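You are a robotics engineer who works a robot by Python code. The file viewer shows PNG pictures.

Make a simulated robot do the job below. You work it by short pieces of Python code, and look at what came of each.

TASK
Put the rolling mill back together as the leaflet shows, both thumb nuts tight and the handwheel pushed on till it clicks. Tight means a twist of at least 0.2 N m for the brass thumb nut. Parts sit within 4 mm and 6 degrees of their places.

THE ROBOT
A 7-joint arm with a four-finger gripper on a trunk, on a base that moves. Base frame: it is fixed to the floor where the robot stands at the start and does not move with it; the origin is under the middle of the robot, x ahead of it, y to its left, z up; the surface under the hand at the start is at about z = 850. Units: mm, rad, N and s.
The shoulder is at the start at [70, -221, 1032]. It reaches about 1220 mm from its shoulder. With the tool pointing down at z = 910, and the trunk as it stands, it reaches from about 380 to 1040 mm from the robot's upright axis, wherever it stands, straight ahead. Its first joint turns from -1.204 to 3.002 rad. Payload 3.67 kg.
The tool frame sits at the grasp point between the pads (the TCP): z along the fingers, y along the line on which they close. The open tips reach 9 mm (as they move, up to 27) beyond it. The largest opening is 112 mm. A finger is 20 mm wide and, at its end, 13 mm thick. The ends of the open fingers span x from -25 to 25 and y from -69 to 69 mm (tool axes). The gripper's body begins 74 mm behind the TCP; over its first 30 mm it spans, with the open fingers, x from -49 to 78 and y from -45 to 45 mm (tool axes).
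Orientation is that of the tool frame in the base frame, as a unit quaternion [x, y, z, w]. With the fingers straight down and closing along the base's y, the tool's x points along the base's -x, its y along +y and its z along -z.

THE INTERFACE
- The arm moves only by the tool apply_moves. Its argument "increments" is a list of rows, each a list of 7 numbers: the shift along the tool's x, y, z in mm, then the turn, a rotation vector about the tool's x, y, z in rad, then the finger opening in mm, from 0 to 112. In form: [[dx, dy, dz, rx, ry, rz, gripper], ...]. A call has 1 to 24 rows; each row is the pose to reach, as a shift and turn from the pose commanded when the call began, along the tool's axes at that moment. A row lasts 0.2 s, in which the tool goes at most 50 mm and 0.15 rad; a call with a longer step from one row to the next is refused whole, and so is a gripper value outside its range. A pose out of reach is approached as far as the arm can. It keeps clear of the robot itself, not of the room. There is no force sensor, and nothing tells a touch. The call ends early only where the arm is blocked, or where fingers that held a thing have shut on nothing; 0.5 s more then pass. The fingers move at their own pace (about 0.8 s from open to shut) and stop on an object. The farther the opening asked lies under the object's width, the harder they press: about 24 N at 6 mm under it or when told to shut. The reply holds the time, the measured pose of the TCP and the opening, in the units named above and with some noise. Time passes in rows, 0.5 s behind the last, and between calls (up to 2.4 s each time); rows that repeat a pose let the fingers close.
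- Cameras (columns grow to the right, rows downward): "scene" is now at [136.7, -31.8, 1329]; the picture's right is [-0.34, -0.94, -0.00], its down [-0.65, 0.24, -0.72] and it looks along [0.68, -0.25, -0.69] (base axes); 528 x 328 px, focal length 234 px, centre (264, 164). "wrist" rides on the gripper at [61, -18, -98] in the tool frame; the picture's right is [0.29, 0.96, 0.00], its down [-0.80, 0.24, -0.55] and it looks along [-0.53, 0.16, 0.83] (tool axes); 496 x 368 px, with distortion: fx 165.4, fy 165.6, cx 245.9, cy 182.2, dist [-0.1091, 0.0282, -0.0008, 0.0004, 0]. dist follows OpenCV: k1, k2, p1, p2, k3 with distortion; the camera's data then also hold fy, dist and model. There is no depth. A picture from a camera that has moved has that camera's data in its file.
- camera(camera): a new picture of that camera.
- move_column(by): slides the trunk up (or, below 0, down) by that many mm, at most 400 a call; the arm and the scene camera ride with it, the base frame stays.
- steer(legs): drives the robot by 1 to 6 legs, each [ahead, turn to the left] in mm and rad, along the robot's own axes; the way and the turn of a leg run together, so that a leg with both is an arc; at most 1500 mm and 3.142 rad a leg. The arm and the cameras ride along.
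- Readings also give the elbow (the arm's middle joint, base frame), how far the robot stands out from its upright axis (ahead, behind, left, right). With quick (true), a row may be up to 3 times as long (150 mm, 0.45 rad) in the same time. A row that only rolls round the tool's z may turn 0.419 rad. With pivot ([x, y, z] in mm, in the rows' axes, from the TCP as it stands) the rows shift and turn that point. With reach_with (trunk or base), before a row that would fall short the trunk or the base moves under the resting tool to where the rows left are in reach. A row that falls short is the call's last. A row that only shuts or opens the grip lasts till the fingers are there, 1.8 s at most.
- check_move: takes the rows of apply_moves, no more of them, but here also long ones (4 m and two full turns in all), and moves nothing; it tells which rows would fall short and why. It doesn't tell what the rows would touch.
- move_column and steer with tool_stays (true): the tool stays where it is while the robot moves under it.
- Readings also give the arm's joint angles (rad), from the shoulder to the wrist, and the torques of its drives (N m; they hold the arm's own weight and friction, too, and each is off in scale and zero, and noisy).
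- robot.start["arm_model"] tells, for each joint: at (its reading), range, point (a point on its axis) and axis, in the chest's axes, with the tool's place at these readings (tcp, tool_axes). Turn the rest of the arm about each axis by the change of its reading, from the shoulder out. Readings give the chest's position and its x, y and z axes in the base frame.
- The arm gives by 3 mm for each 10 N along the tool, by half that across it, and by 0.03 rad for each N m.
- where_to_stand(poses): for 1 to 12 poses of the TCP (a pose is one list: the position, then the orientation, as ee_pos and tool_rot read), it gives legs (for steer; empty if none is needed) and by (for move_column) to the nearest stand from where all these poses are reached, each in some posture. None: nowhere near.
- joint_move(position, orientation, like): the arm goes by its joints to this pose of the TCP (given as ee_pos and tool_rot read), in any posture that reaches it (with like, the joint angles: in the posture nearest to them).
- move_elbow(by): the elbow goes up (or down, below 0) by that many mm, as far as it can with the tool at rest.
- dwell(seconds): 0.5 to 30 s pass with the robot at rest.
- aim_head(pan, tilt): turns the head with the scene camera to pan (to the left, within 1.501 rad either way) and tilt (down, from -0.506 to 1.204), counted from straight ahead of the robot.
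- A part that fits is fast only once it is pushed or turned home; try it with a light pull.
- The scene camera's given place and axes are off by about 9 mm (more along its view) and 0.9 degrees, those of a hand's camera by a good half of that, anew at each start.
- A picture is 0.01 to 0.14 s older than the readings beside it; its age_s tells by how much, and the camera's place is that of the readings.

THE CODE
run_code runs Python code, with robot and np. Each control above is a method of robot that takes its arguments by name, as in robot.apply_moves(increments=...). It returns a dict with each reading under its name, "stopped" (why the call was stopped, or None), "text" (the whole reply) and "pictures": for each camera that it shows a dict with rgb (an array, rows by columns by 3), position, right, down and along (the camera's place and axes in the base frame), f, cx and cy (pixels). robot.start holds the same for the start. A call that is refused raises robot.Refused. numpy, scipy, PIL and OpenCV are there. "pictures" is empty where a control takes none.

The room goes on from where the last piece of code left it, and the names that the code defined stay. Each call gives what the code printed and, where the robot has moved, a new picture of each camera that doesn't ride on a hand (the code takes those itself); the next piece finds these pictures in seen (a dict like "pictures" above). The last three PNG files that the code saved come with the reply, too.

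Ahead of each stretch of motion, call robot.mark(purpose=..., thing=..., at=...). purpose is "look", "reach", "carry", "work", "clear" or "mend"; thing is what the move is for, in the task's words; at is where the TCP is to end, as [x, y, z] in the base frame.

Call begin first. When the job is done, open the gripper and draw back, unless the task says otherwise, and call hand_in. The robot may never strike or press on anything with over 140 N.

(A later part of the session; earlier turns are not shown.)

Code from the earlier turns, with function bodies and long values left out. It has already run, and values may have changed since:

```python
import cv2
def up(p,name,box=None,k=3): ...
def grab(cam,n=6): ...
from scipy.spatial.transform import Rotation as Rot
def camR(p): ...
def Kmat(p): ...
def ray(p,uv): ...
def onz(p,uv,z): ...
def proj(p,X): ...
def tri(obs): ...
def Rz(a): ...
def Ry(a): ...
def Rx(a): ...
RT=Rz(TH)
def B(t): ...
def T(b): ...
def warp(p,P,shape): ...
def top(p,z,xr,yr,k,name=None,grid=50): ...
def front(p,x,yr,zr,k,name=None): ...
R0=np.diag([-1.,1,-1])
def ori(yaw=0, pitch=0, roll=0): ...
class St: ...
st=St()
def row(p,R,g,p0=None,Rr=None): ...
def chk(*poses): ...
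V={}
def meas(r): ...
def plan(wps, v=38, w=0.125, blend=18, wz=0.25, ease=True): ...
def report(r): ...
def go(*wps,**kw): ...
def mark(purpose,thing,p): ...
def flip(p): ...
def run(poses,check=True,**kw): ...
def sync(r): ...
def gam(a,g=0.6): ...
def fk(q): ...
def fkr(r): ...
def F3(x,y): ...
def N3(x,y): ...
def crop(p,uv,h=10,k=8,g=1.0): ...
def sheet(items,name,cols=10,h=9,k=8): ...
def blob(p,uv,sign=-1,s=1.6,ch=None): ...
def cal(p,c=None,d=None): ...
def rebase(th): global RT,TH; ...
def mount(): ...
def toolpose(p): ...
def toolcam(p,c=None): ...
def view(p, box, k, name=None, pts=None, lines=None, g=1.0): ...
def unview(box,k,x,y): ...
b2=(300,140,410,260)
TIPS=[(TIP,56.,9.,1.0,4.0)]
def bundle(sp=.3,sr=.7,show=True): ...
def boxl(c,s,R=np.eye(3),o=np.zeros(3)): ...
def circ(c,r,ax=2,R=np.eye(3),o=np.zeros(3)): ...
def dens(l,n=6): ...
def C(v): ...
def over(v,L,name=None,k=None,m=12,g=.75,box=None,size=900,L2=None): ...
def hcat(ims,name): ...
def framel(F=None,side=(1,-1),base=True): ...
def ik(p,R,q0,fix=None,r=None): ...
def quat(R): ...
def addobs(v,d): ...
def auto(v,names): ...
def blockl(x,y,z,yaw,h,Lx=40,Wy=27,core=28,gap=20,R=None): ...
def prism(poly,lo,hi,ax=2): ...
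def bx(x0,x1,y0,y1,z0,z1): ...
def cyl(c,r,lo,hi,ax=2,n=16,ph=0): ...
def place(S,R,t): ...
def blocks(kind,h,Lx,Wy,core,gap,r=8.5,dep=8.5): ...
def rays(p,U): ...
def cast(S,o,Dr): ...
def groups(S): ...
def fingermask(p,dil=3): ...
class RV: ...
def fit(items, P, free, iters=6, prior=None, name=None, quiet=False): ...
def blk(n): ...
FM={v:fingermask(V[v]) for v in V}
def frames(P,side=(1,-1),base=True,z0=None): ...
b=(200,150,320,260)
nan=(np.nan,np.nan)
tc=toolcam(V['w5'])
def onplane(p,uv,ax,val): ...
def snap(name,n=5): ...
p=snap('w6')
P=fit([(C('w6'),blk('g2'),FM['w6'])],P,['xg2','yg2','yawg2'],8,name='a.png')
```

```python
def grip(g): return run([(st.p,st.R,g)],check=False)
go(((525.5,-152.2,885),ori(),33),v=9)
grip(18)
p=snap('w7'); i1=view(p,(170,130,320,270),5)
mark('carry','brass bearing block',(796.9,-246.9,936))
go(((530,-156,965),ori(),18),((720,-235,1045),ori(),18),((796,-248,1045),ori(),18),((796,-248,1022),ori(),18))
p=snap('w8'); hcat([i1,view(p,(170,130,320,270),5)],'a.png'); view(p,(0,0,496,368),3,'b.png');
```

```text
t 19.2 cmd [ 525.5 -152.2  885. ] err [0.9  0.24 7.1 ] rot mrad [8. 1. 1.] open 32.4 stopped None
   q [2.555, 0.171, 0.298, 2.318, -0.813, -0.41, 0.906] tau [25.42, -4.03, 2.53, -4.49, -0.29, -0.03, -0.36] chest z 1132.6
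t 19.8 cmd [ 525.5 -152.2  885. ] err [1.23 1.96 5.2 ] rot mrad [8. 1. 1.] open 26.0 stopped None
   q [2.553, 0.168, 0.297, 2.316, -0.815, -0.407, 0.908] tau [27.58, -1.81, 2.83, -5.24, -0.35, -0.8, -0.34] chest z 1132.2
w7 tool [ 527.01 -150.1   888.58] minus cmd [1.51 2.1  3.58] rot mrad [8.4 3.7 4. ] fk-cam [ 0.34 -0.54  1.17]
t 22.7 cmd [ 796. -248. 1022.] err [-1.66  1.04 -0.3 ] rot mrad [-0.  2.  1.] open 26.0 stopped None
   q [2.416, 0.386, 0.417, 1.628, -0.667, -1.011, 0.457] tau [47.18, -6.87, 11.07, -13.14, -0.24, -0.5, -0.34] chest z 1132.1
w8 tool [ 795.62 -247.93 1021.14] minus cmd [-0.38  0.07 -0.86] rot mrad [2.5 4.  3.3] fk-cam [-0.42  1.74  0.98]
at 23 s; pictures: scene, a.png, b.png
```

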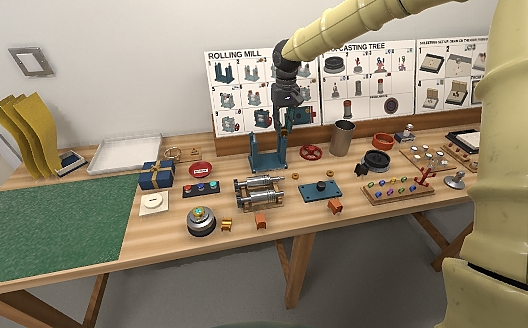

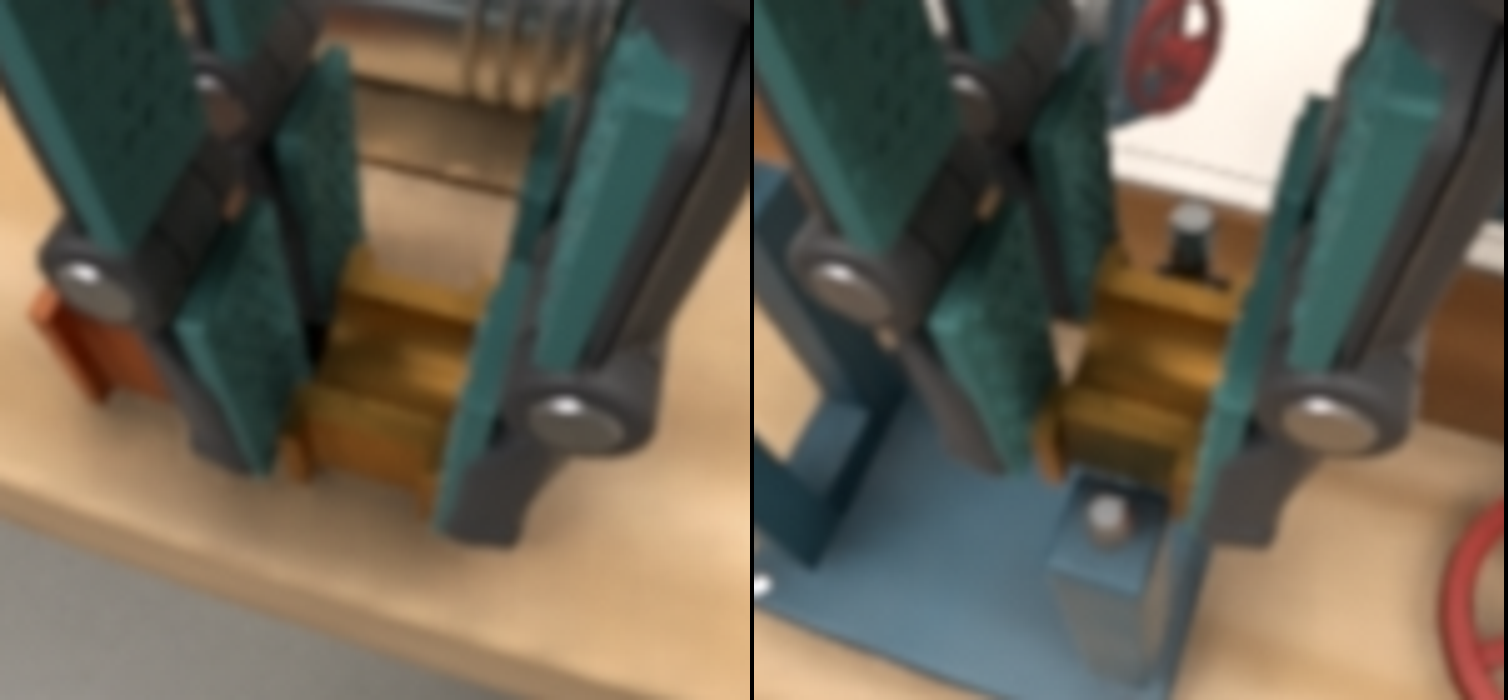

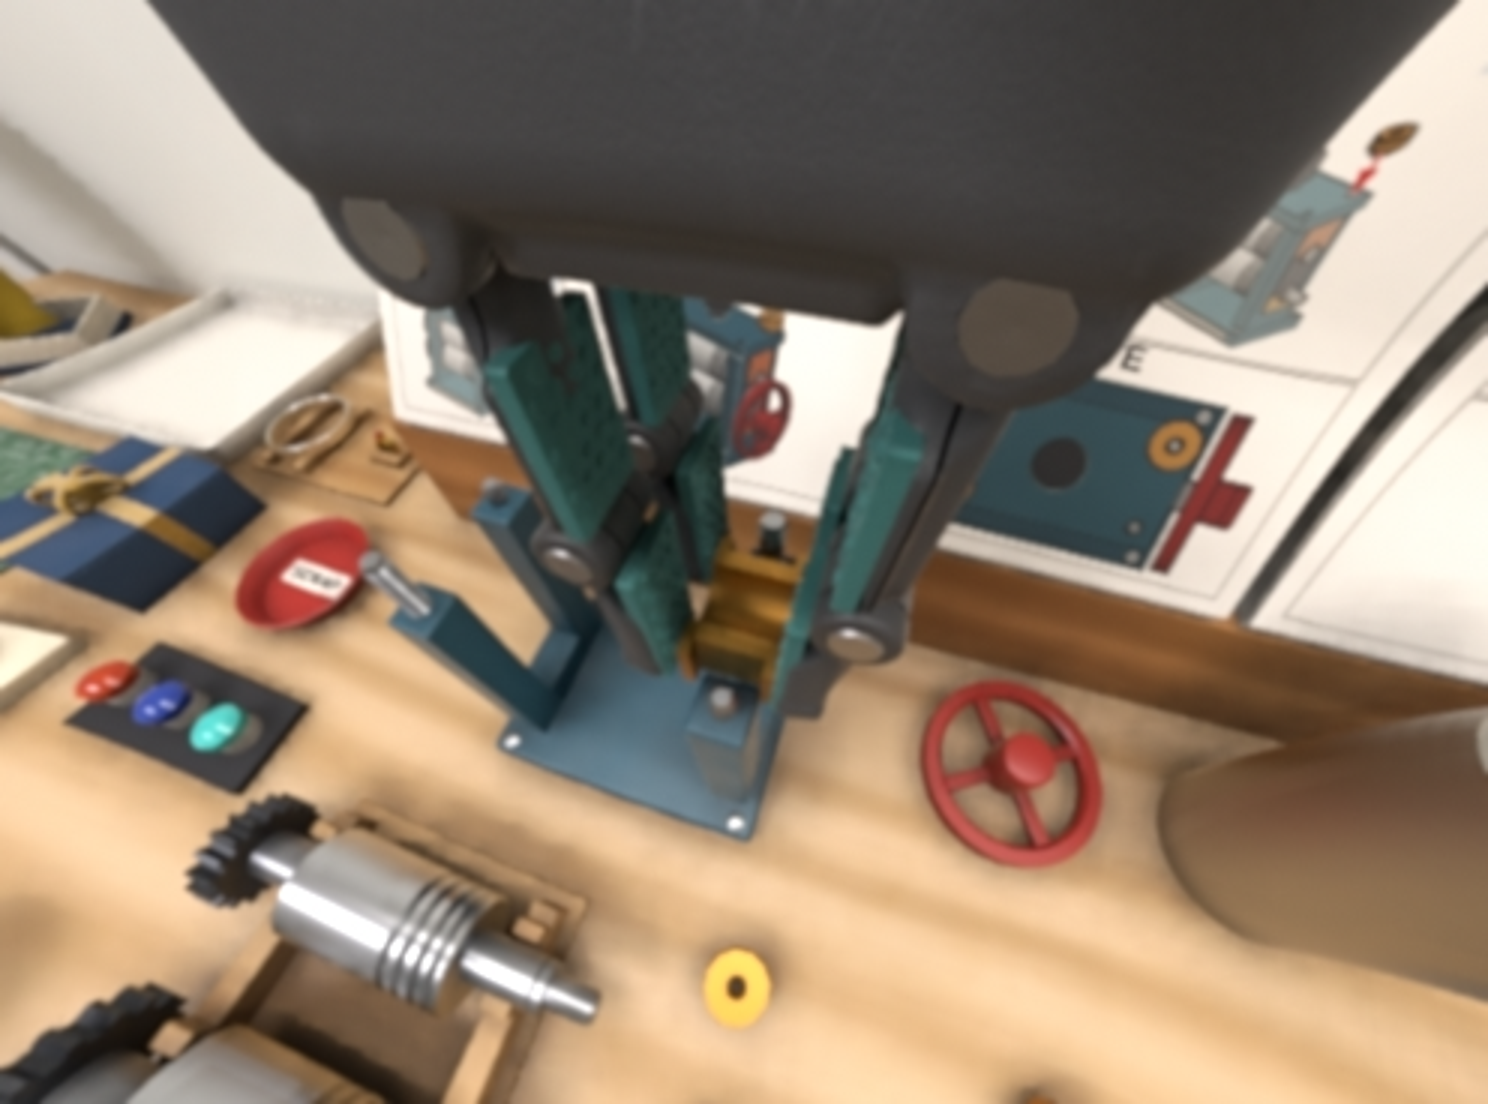

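```python
def tipz(op):
    y=op/2+13-28; return 6.3+np.sqrt(57.3**2-y*y)-np.sqrt(57.3**2-41**2)
def fingers(op):
    h=op/2; tz=tipz(op); kz=tz-46.5; S=[]
    for sy in (1,-1):
        for x0,x1 in ((5,25),(-25,-5)):
            S.append(prism([(sy*h,tz),(sy*(h+12),tz),(sy*(h+19),kz),(sy*(h+6),kz),(sy*h,tz-37)],x0,x1,0))
            S.append(cyl((sy*(h+13),kz),9,x0-1,x1+1,0,10))
            S.append(prism([(sy*(h+1),kz-4),(sy*(h+20),kz-4),(sy*36,-84),(sy*17,-74)],x0,x1,0))
    S.append(bx(-24,24,-42,42,-120,-75))
    return S
GR=np.stack(np.meshgrid(np.arange(496.),np.arange(368.)),-1)
def fmask(v,dil=1,only=None):
    p=V[v]; a,R=toolpose(p); S=fingers(p['open']+.5)
    if only=='R': S=S[6:]
    S=place(S,R,a); c=cal(p)
    m=(cast(S,T(c['position']),rays(c,GR))>=0).reshape(368,496)
    return cv2.dilate(m.astype(np.uint8),np.ones((2*dil+1,2*dil+1)))>0
auto('w8',['nut1','bFL','bFR'])
addobs('w8',{'Lknob':F3(1058,462),'Lnut2':F3(1175,445),'gem':F3(217,726)})
CAL,PT,DV=bundle(show=False); print(DV['w8'])
def tp(v):
    a,R=toolpose(V[v]); d=DV.get(v)
    if d is None: return a,R
    o=T(cal(V[v])['position']); D=RT.T@Rot.from_rotvec(d[3:]/1000).as_matrix()@RT
    return o+T(d[:3])+D@(a-o),D@R
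def heldpose(P,a,R):
    # part axes: upright when the tool points down with yaw 0
    Ru=R@R0.T; return Ru@Rz(P['rz'])@Ry(P['ry'])@Rx(P['rx']), a+Ru@np.array([P['hx'],P['hy'],P['hz']])
def held(v,k):
    a,R=tp(v)
    return lambda P: place(blocks(k,P['h'+k],P['Lx'],P['Wy'],P['core'],P['gap'],P['r'+k],P['dep'+k]),*heldpose(P,a,R))+place(fingers(V[v]['open']+.6)[:12],R,a)[0:12:3]
P.update(hx=-.7,hy=0,hz=-37.5,rx=0,ry=0,rz=0,Wy=26.6)
def heldl(v,k,P):
    R,t=heldpose(P,*tp(v)); return blockl(*t,0,P['h'+k],P['Lx'],P['Wy'],P['core'],P['gap'],R)
def FRP(P): return dict(x=P['xf'],y=P['yf'],yaw=P['yawf'],a=P['fa'],b=P['fb'],px=P['px'],py=P['py'],top=P['ztop'],base=P['zb'],sill=P['zs'])
over('w8',heldl('w8','g',P),'a.png',box=(205,160,285,255),k=12,L2=[l for i,l in enumerate(framel(FRP(P),(-1,),False)) if i in (1,7)]);
view(V['w8'],(205,160,285,255),12,'b.png',g=.7);
```

```text
cal [  0.36  -1.89  -0.83 -16.49  -2.6   -8.2 ] sd [0.26 0.95 1.21 1.71 1.69 0.97] cost 45.70398518628001 fingers [24.72  5.11 56.12  6.03 28.25 21.82] [0.27 0.16 0.55 1.74 0.3  1.86] [array([0.28, 0.11, 0.53, 0.44, 0.16, 0.08, 0.95, 0.41]), array([0.62, 1.4 , 0.27, 0.41, 0.35, 0.  , 0.09, 0.  ])]
[ 0.16  0.25 -0.25  0.13 -0.03 -0.16]
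w8 (205, 160, 285, 255) 12
at 23 s; pictures: a.png, b.png
```

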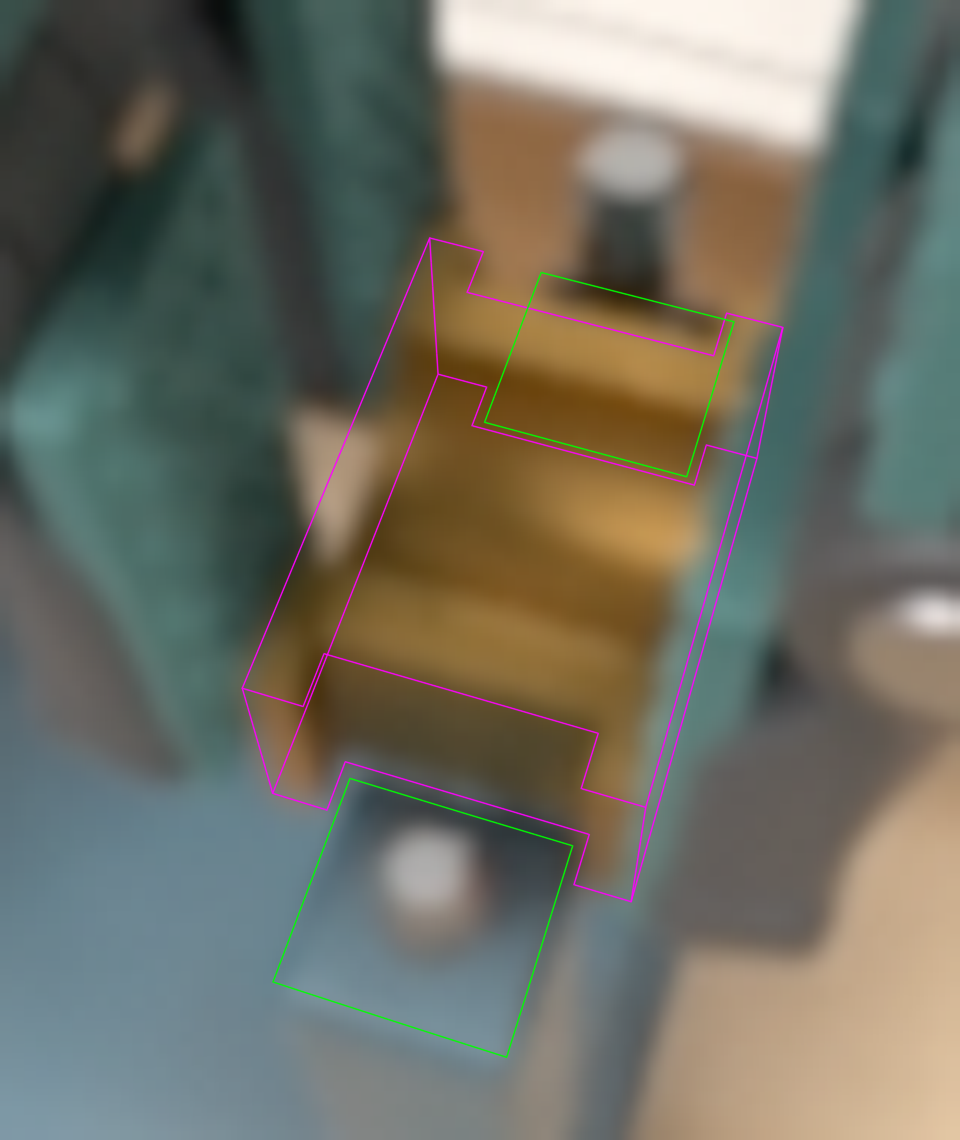

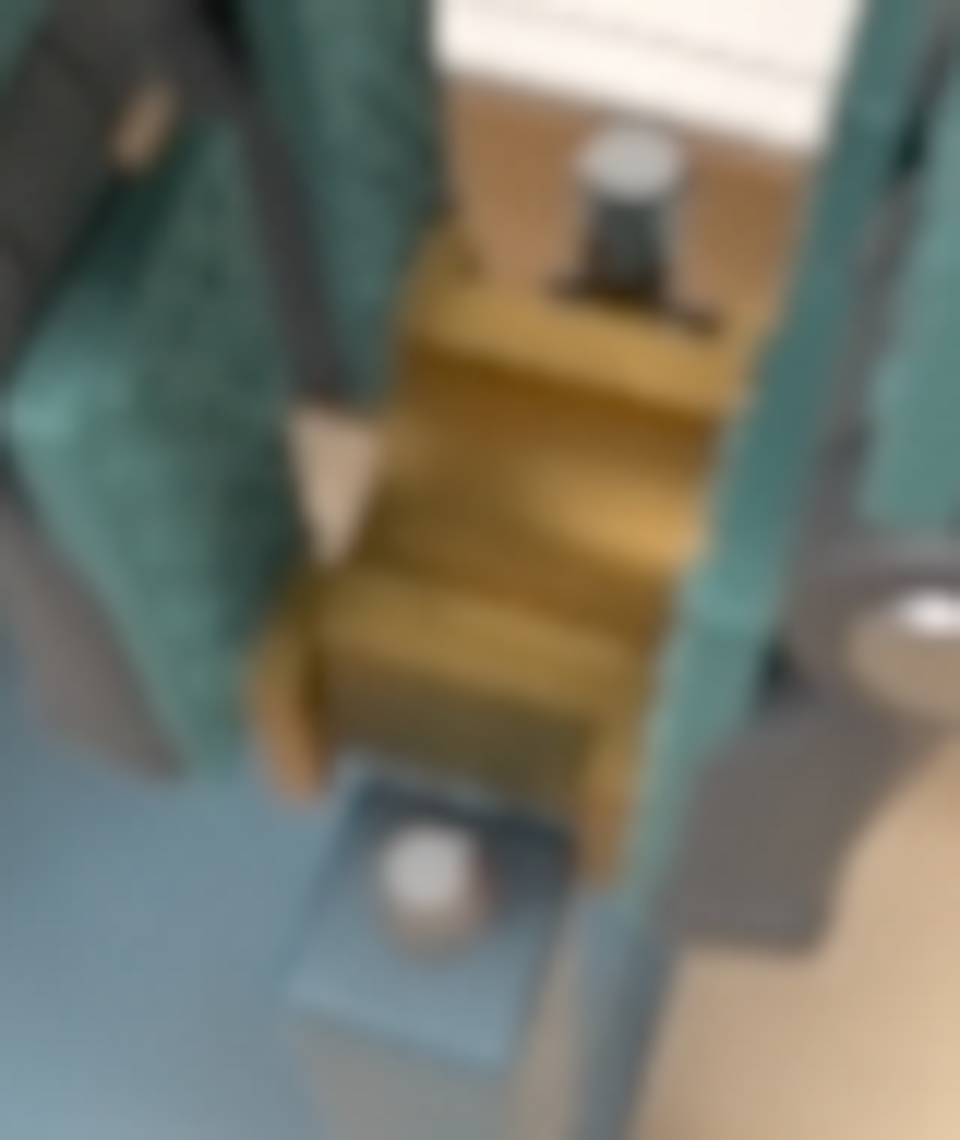

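```python
def solidmask(v,S,dil=1):
    c=C(v); m=(cast(S,T(c['position']),rays(c,GR))>=0).reshape(368,496)
    return cv2.dilate(m.astype(np.uint8),np.ones((2*dil+1,2*dil+1)))>0
for v in ['w0','w1','w2','w3','w4']: FM[v]=FM['w1'] if v!='w1' else FM[v]
MO=fmask('w0',3)
P=fit([(C(v),held(v,'g'),fmask(v,1,'R')|~solidmask(v,held(v,'g')(P)[:-4],5)) for v in ['w7','w8']],P,['hx','hy','gap','core','Lx','rg'],8,name='a.png')
m8=fmask('w8',2)|solidmask('w8',held('w8','g')(P)[:-4],1)
P=fit([(C('w0'),frames,MO),(C('w1'),frames,MO),(C('w8'),frames,m8)],P,['xf','yf','yawf','fa','fb','px','py','ztop','zs','hs','hp','rs','rp'],4,name='b.png')
Q=fit([(C('w8'),lambda P:frames(P,(-1,),False,940),m8)],P,['xf','yf','px','py'],6,name='c.png')
print(heldpose(P,*tp('w8'))[1],Q['xf'],Q['yf']-Q['fb'])
```

```text
rms 8.4 it 7 last 0.76 hx=-0.10(0.10) hy=-0.56(0.10) gap=20.68(0.34) core=29.17(0.33) Lx=38.01(0.50) rg=9.06(0.16)
rms 8.7 it 3 last 0.22 xf=796.75(0.06) yf=-194.43(0.05) yawf=0.001(0.001) fa=24.12(0.04) fb=52.79(0.07) px=16.14(0.09) py=17.35(0.13) ztop=979.06(0.17) zs=883.91(0.32) hs=28.18(0.27) hp=9.93(0.38) rs=3.74(0.08) rp=3.08(0.17)
rms 6.3 it 5 last 4.75 xf=796.53(0.10) yf=-194.72(0.10) px=6.48(0.40) py=19.50(0.47)
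[ 795.45 -248.1   983.4 ] 796.5323047145703 -247.50929877340414
at 23 s; pictures: a.png, b.png, c.png
```

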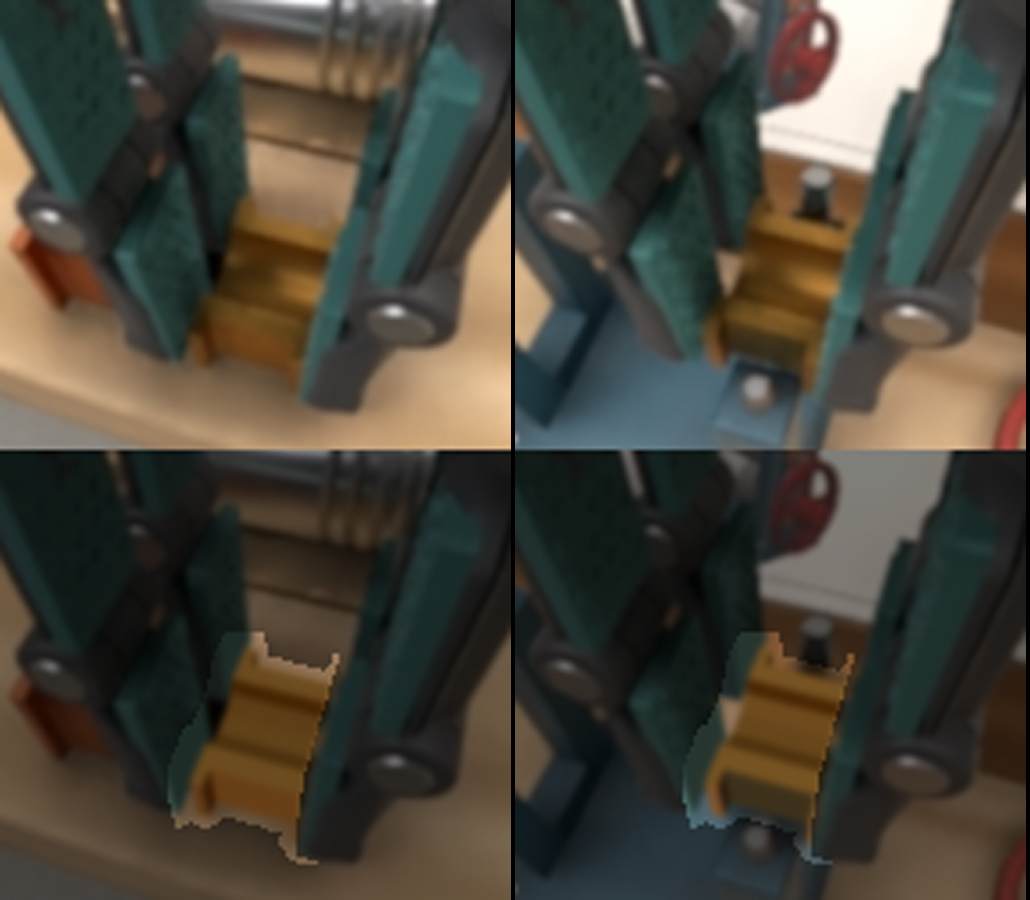

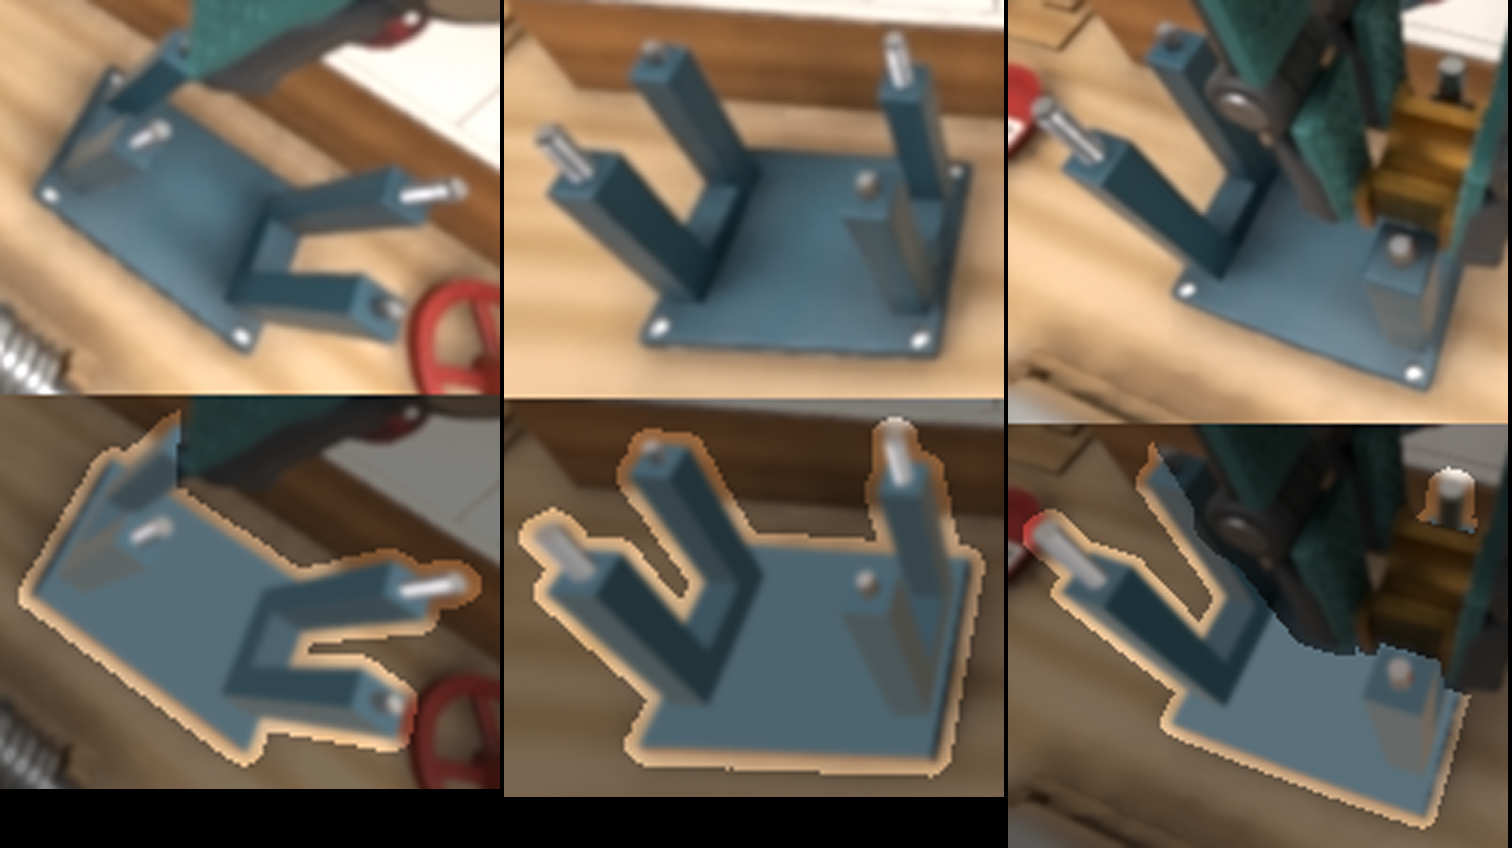

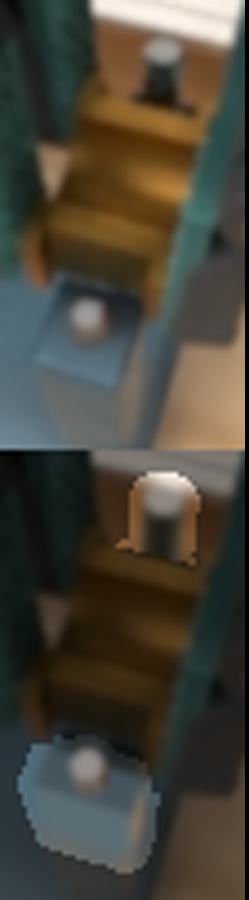

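```python
x,y=797.2,-247.3
run([((x,y,1020.5),ori(),18),((x,y,1018),ori(),18),((x,y,1014.5),ori(),18),((x,y,1010),ori(),18)])
p=snap('w9')
over('w9',heldl('w9','g',P),'a.png',box=(205,150,285,255),k=10,L2=[l for i,l in enumerate(framel(FRP(P),(-1,),False)) if i in (1,7)]); print(heldpose(P,*tp('w9'))[1])
```

```text
t 24.1 cmd [ 797.2 -247.3 1010. ] err [ 0.27  1.38 -0.3 ] rot mrad [-0.  2.  1.] open 26.0 stopped None
   q [2.402, 0.382, 0.412, 1.628, -0.67, -0.997, 0.459] tau [46.34, -8.53, 8.96, -12.21, -0.32, -0.15, -0.44] chest z 1131.9
w9 tool [ 796.71 -246.84 1008.71] minus cmd [-0.49  0.46 -1.29] rot mrad [2.3 2.9 1.8] fk-cam [-0.29  0.41  1.56]
w9 (205, 150, 285, 255) 10
[ 796.5  -247.31  971.21]
at 24 s; pictures: scene, a.png
```

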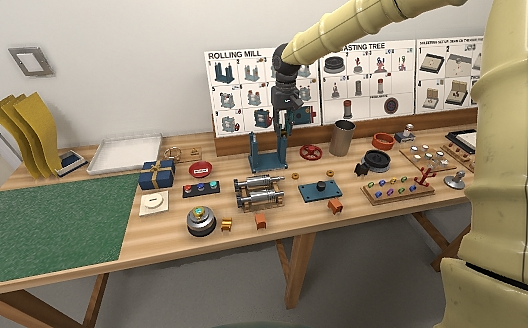

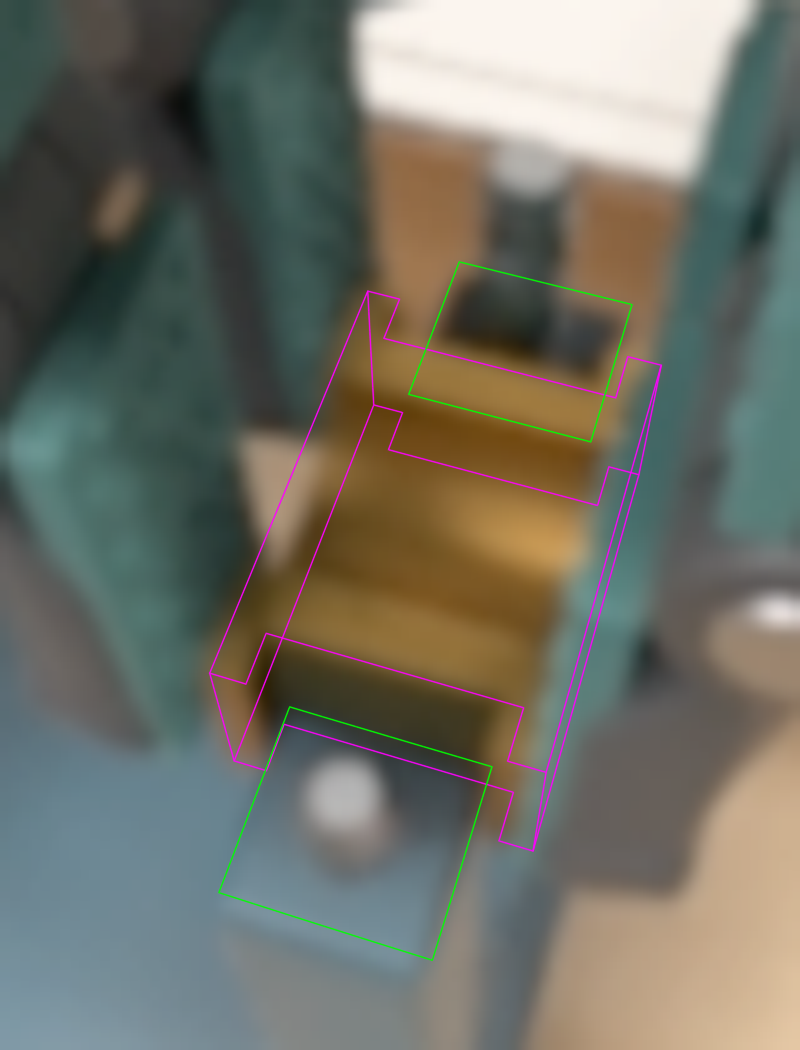

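```python
go(((797.3,-247.3,936.5),ori(),18),v=18)
p=snap('w10'); i1=view(p,(170,90,320,270),5,g=.7)
if abs(st.ap[2]-935.5)<2:
    mark('clear','brass bearing block',(797,-247,1045))
    grip(38); p=snap('w11'); hcat([i1,view(p,(170,90,320,270),5,g=.7)],'a.png'); view(p,(0,0,496,368),3,'b.png')
else: hcat([i1],'a.png')
```

```text
t 25.8 cmd [ 797.3 -247.3  936.5] err [-0.59  0.25 -0.9 ] rot mrad [-0.  2. -3.] open 26.0 stopped None
   q [2.318, 0.365, 0.386, 1.646, -0.705, -0.887, 0.487] tau [47.89, -6.64, 10.14, -12.9, -0.38, 0.57, -0.44] chest z 1132.0
w10 tool [ 798.1  -247.16  935.86] minus cmd [ 0.8   0.14 -0.64] rot mrad [-2.7  2.1 -1. ] fk-cam [-1.36  1.34  0.41]
t 26.7 cmd [ 797.3 -247.3  936.5] err [1.14 1.94 0.8 ] rot mrad [-0.  2. -3.] open 38.0 stopped None
   q [2.318, 0.363, 0.386, 1.642, -0.703, -0.89, 0.485] tau [48.29, -6.33, 9.69, -10.75, -0.24, -0.58, -0.3] chest z 1132.1
w11 tool [ 798.83 -245.86  935.54] minus cmd [ 1.53  1.44 -0.96] rot mrad [-1.   4.6 -0.6] fk-cam [-0.53  0.35  2.02]
at 27 s; pictures: scene, a.png, b.png
```

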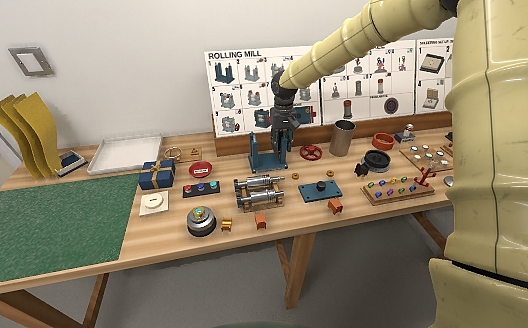

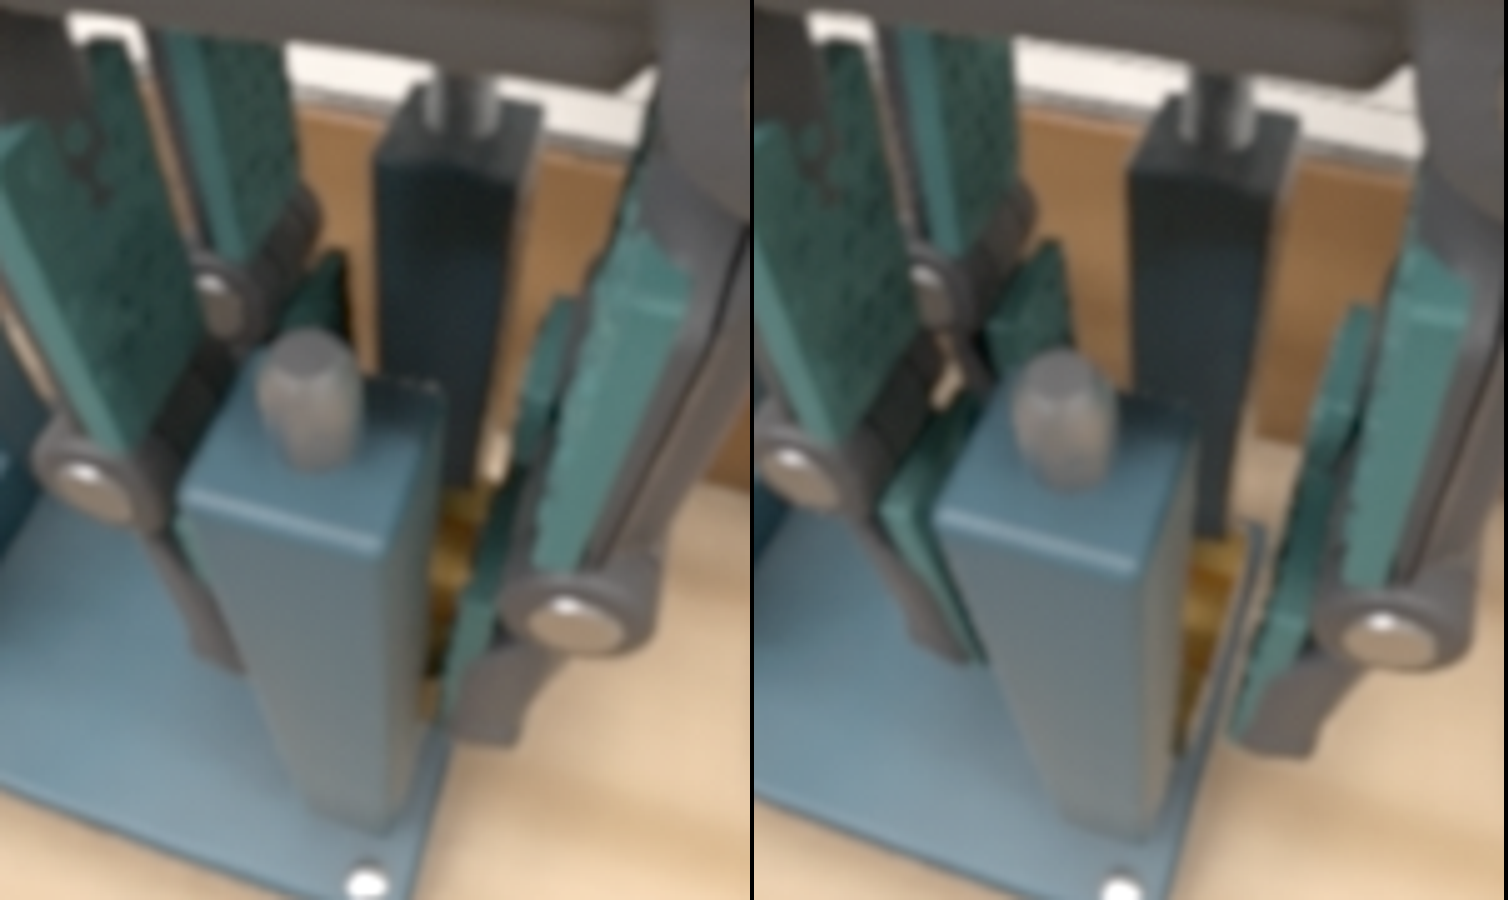

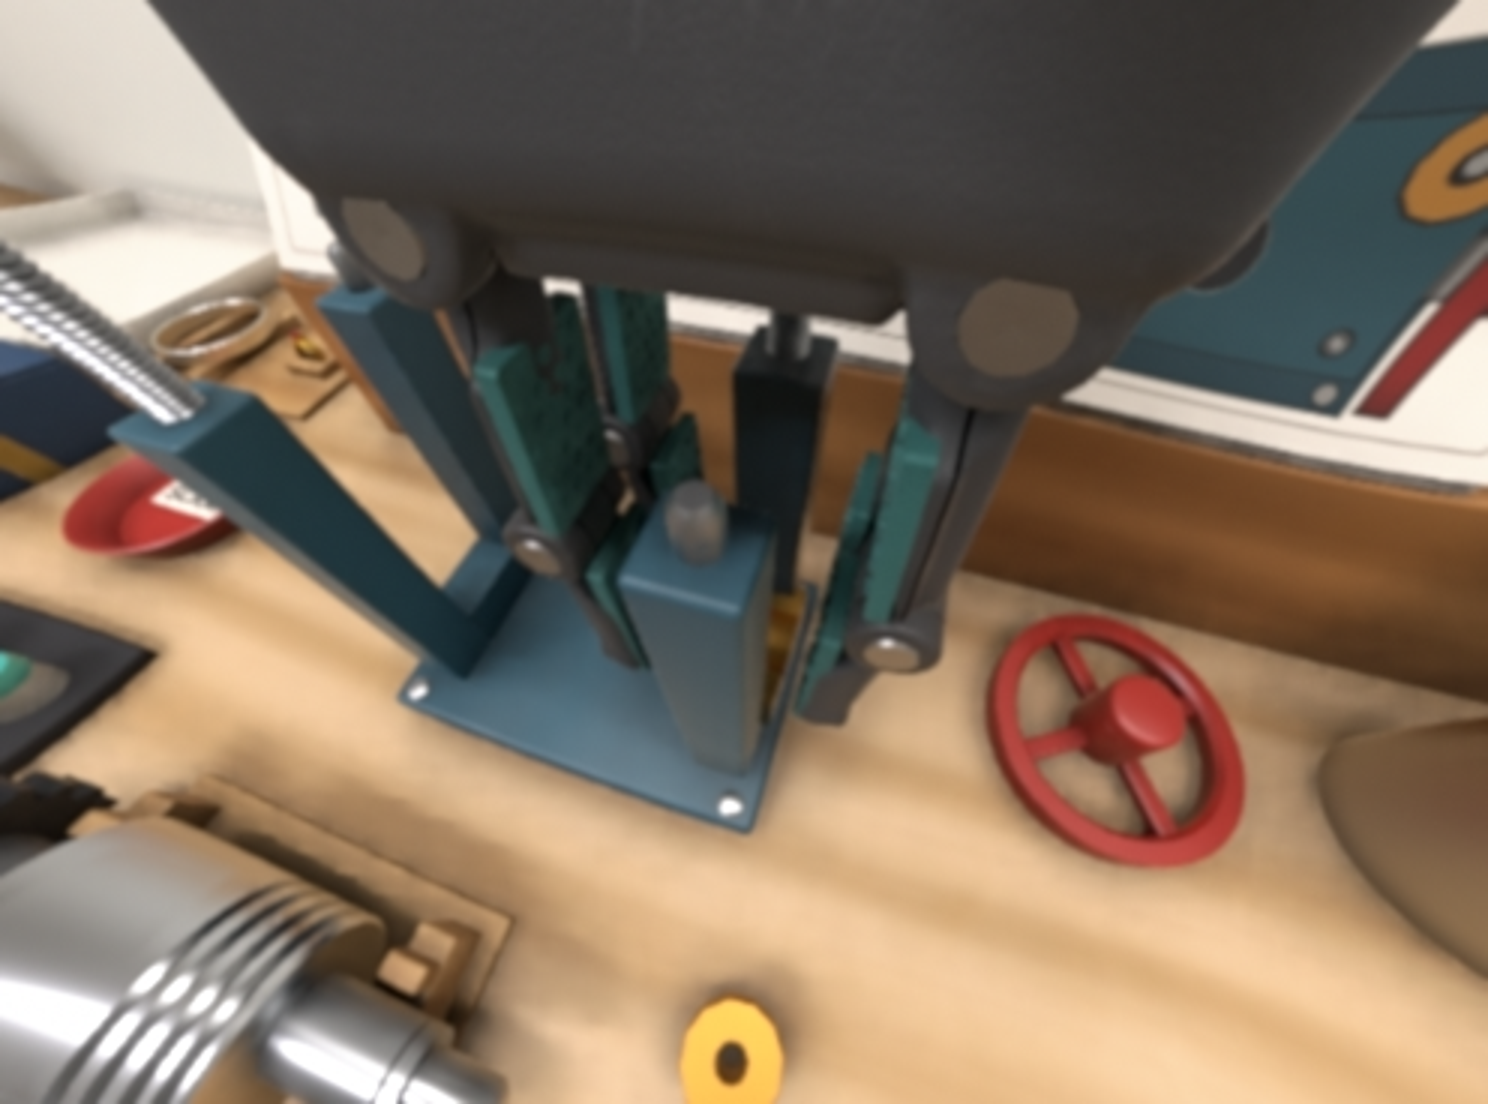

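```python
X,e=tri([(C('w0'),N3(1058,222)),(C('w2'),F3(82,757)),(C('w4'),F3(286,470)),(C('w5'),F3(141,349))]); c=T(X); print(c,e)
L=circ((c[0],c[1],858),41)+circ((c[0],c[1],890),38)
hcat([over(v,L,size=480) for v in ['w0','w4','w5']],'b.png')
yw=P['yawg1']; gx,gy=P['xg1']-.3,P['yg1']-1.2
mark('reach','second brass bearing block',(gx,gy,887))
go(((797.3,-247.3,1045),ori(),38),((720,-190,1045),ori(yw*.3),38),((gx+3,gy-8,985),ori(yw),38),((gx,gy-1,925),ori(yw),38))
p=snap('w12'); view(p,(0,0,496,368),3,'a.png');
```

```text
[562.25  59.54 920.35] [0.19790284359811933, 0.575579119140998, 0.9152384083586207, 0.5453742817847986]
w0 (119, 260, 189, 329) 6
w4 (71, 140, 151, 210) 6
w5 (24, 108, 127, 185) 4
t 30.2 cmd [543.32 -13.86 925.  ] err [-0.36  1.81 -2.  ] rot mrad [-0.  2.  1.] open 38.0 stopped None
   q [2.573, -0.023, 0.504, 2.192, -0.539, -0.492, 1.138] tau [34.24, 8.12, 4.5, -8.27, -0.29, -0.66, -0.32] chest z 1131.8
w12 tool [543.52 -13.35 922.22] minus cmd [ 0.2   0.52 -2.78] rot mrad [1.  2.  1.4] fk-cam [-0.58  0.96  0.4 ]
at 30 s; pictures: scene, b.png, a.png
```

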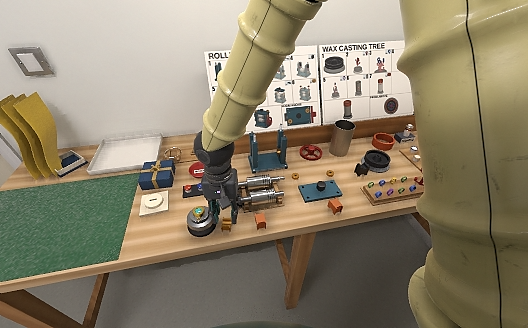

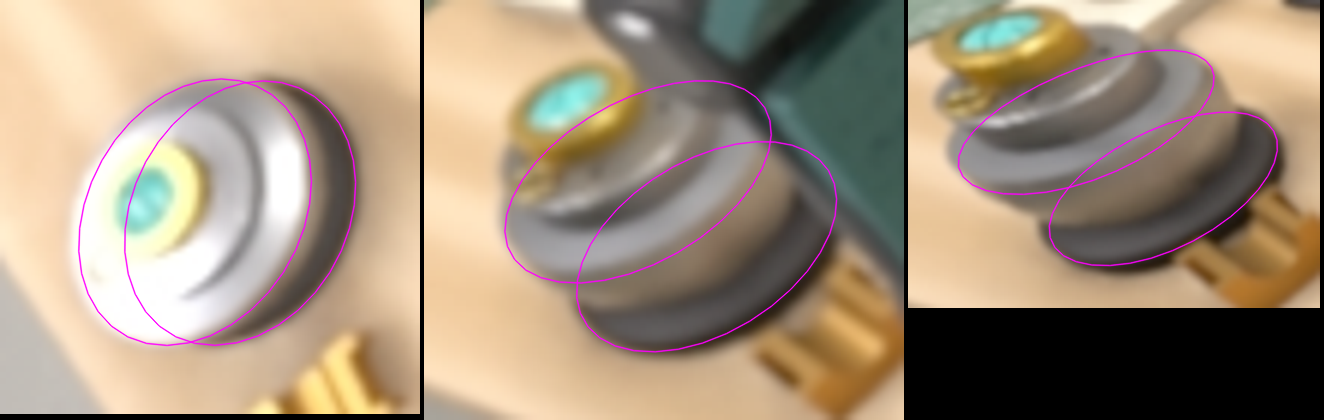

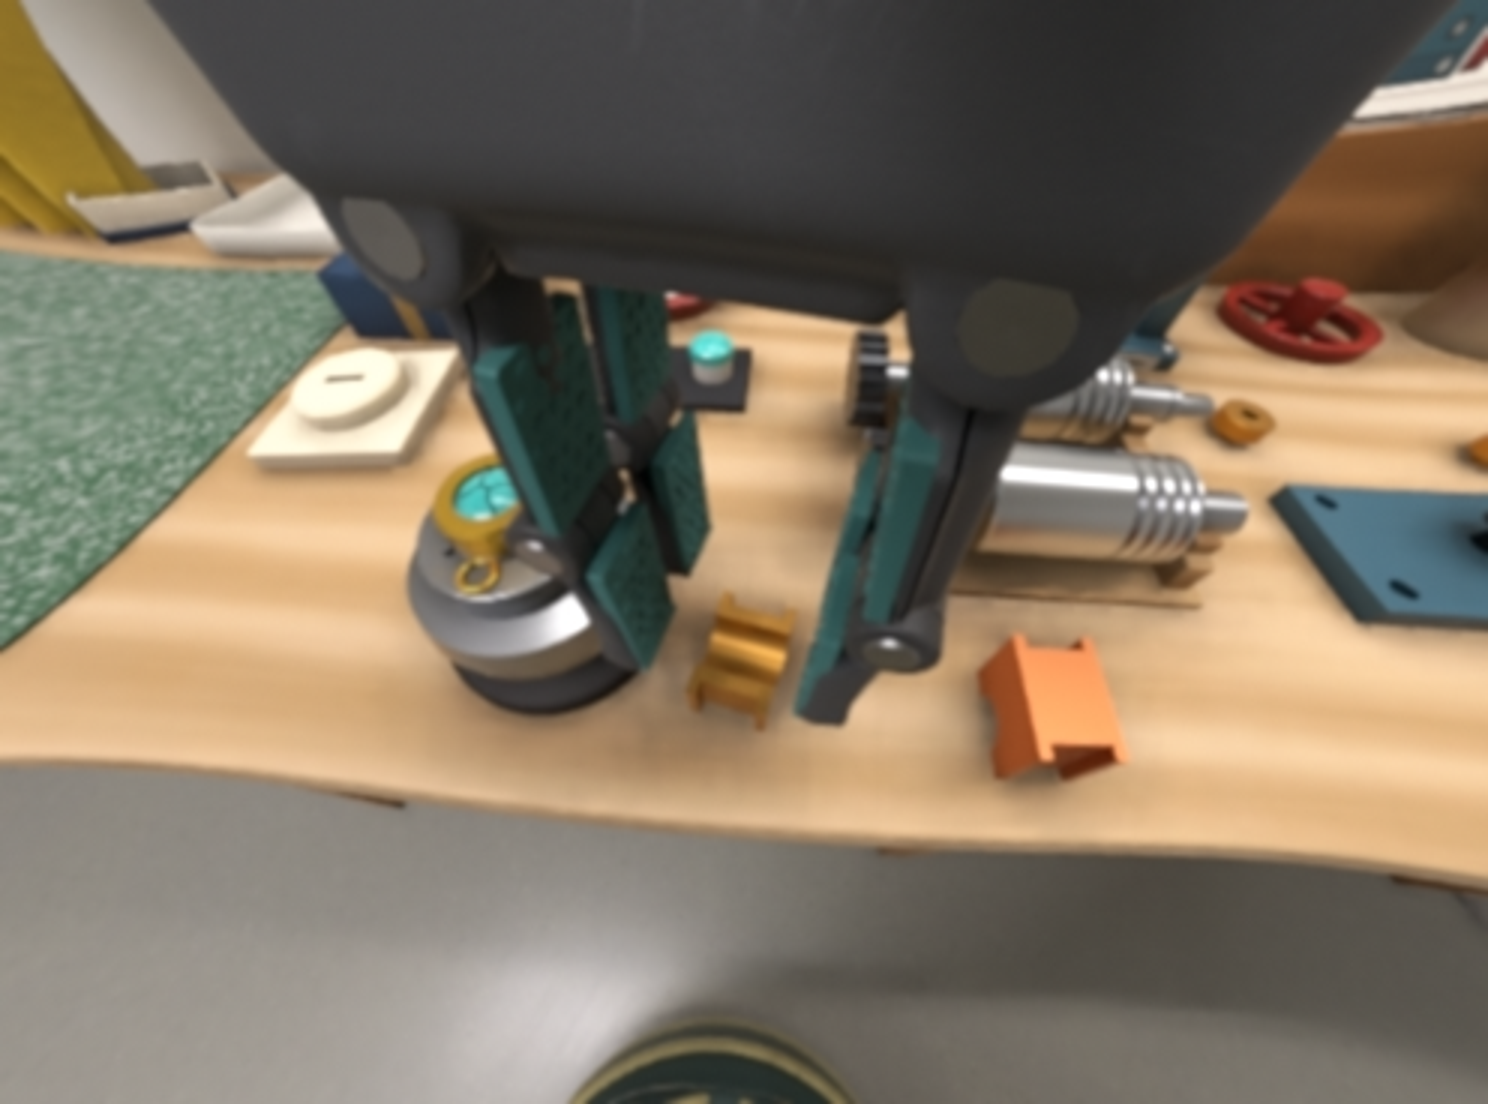

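```python
P.update(Wy=26.8,gap=20,core=29.4,Lx=37.6)
P=fit([(C('w12'),blk('g1'),fmask('w12',2))],P,['xg1','yg1','yawg1'],8,name='a.png')
Q=fit([(C(v),blk('g1'),fmask(v,2)) for v in ['w12','w0','w2','w5']],P,['xg1','yg1','yawg1','hg','zt','depg'],6,name='b.png')
P['yo1']=-110
P=fit([(C('w12'),blk('o1'),None)],P,['xo1','yo1','yawo1'],8,name='c.png')
```

```text
rms 6.6 it 3 last 0.07 xg1=543.51(0.09) yg1=-12.37(0.12) yawg1=-0.245(0.006)
rms 6.6 it 5 last 0.24 xg1=544.03(0.05) yg1=-11.56(0.08) yawg1=-0.238(0.003) hg=20.12(0.18) zt=849.95(0.16) depg=8.92(0.24)
rms 4.8 it 3 last 0.11 xo1=529.60(0.04) yo1=-110.29(0.04) yawo1=0.001(0.003)
at 30 s; pictures: a.png, b.png, c.png
```

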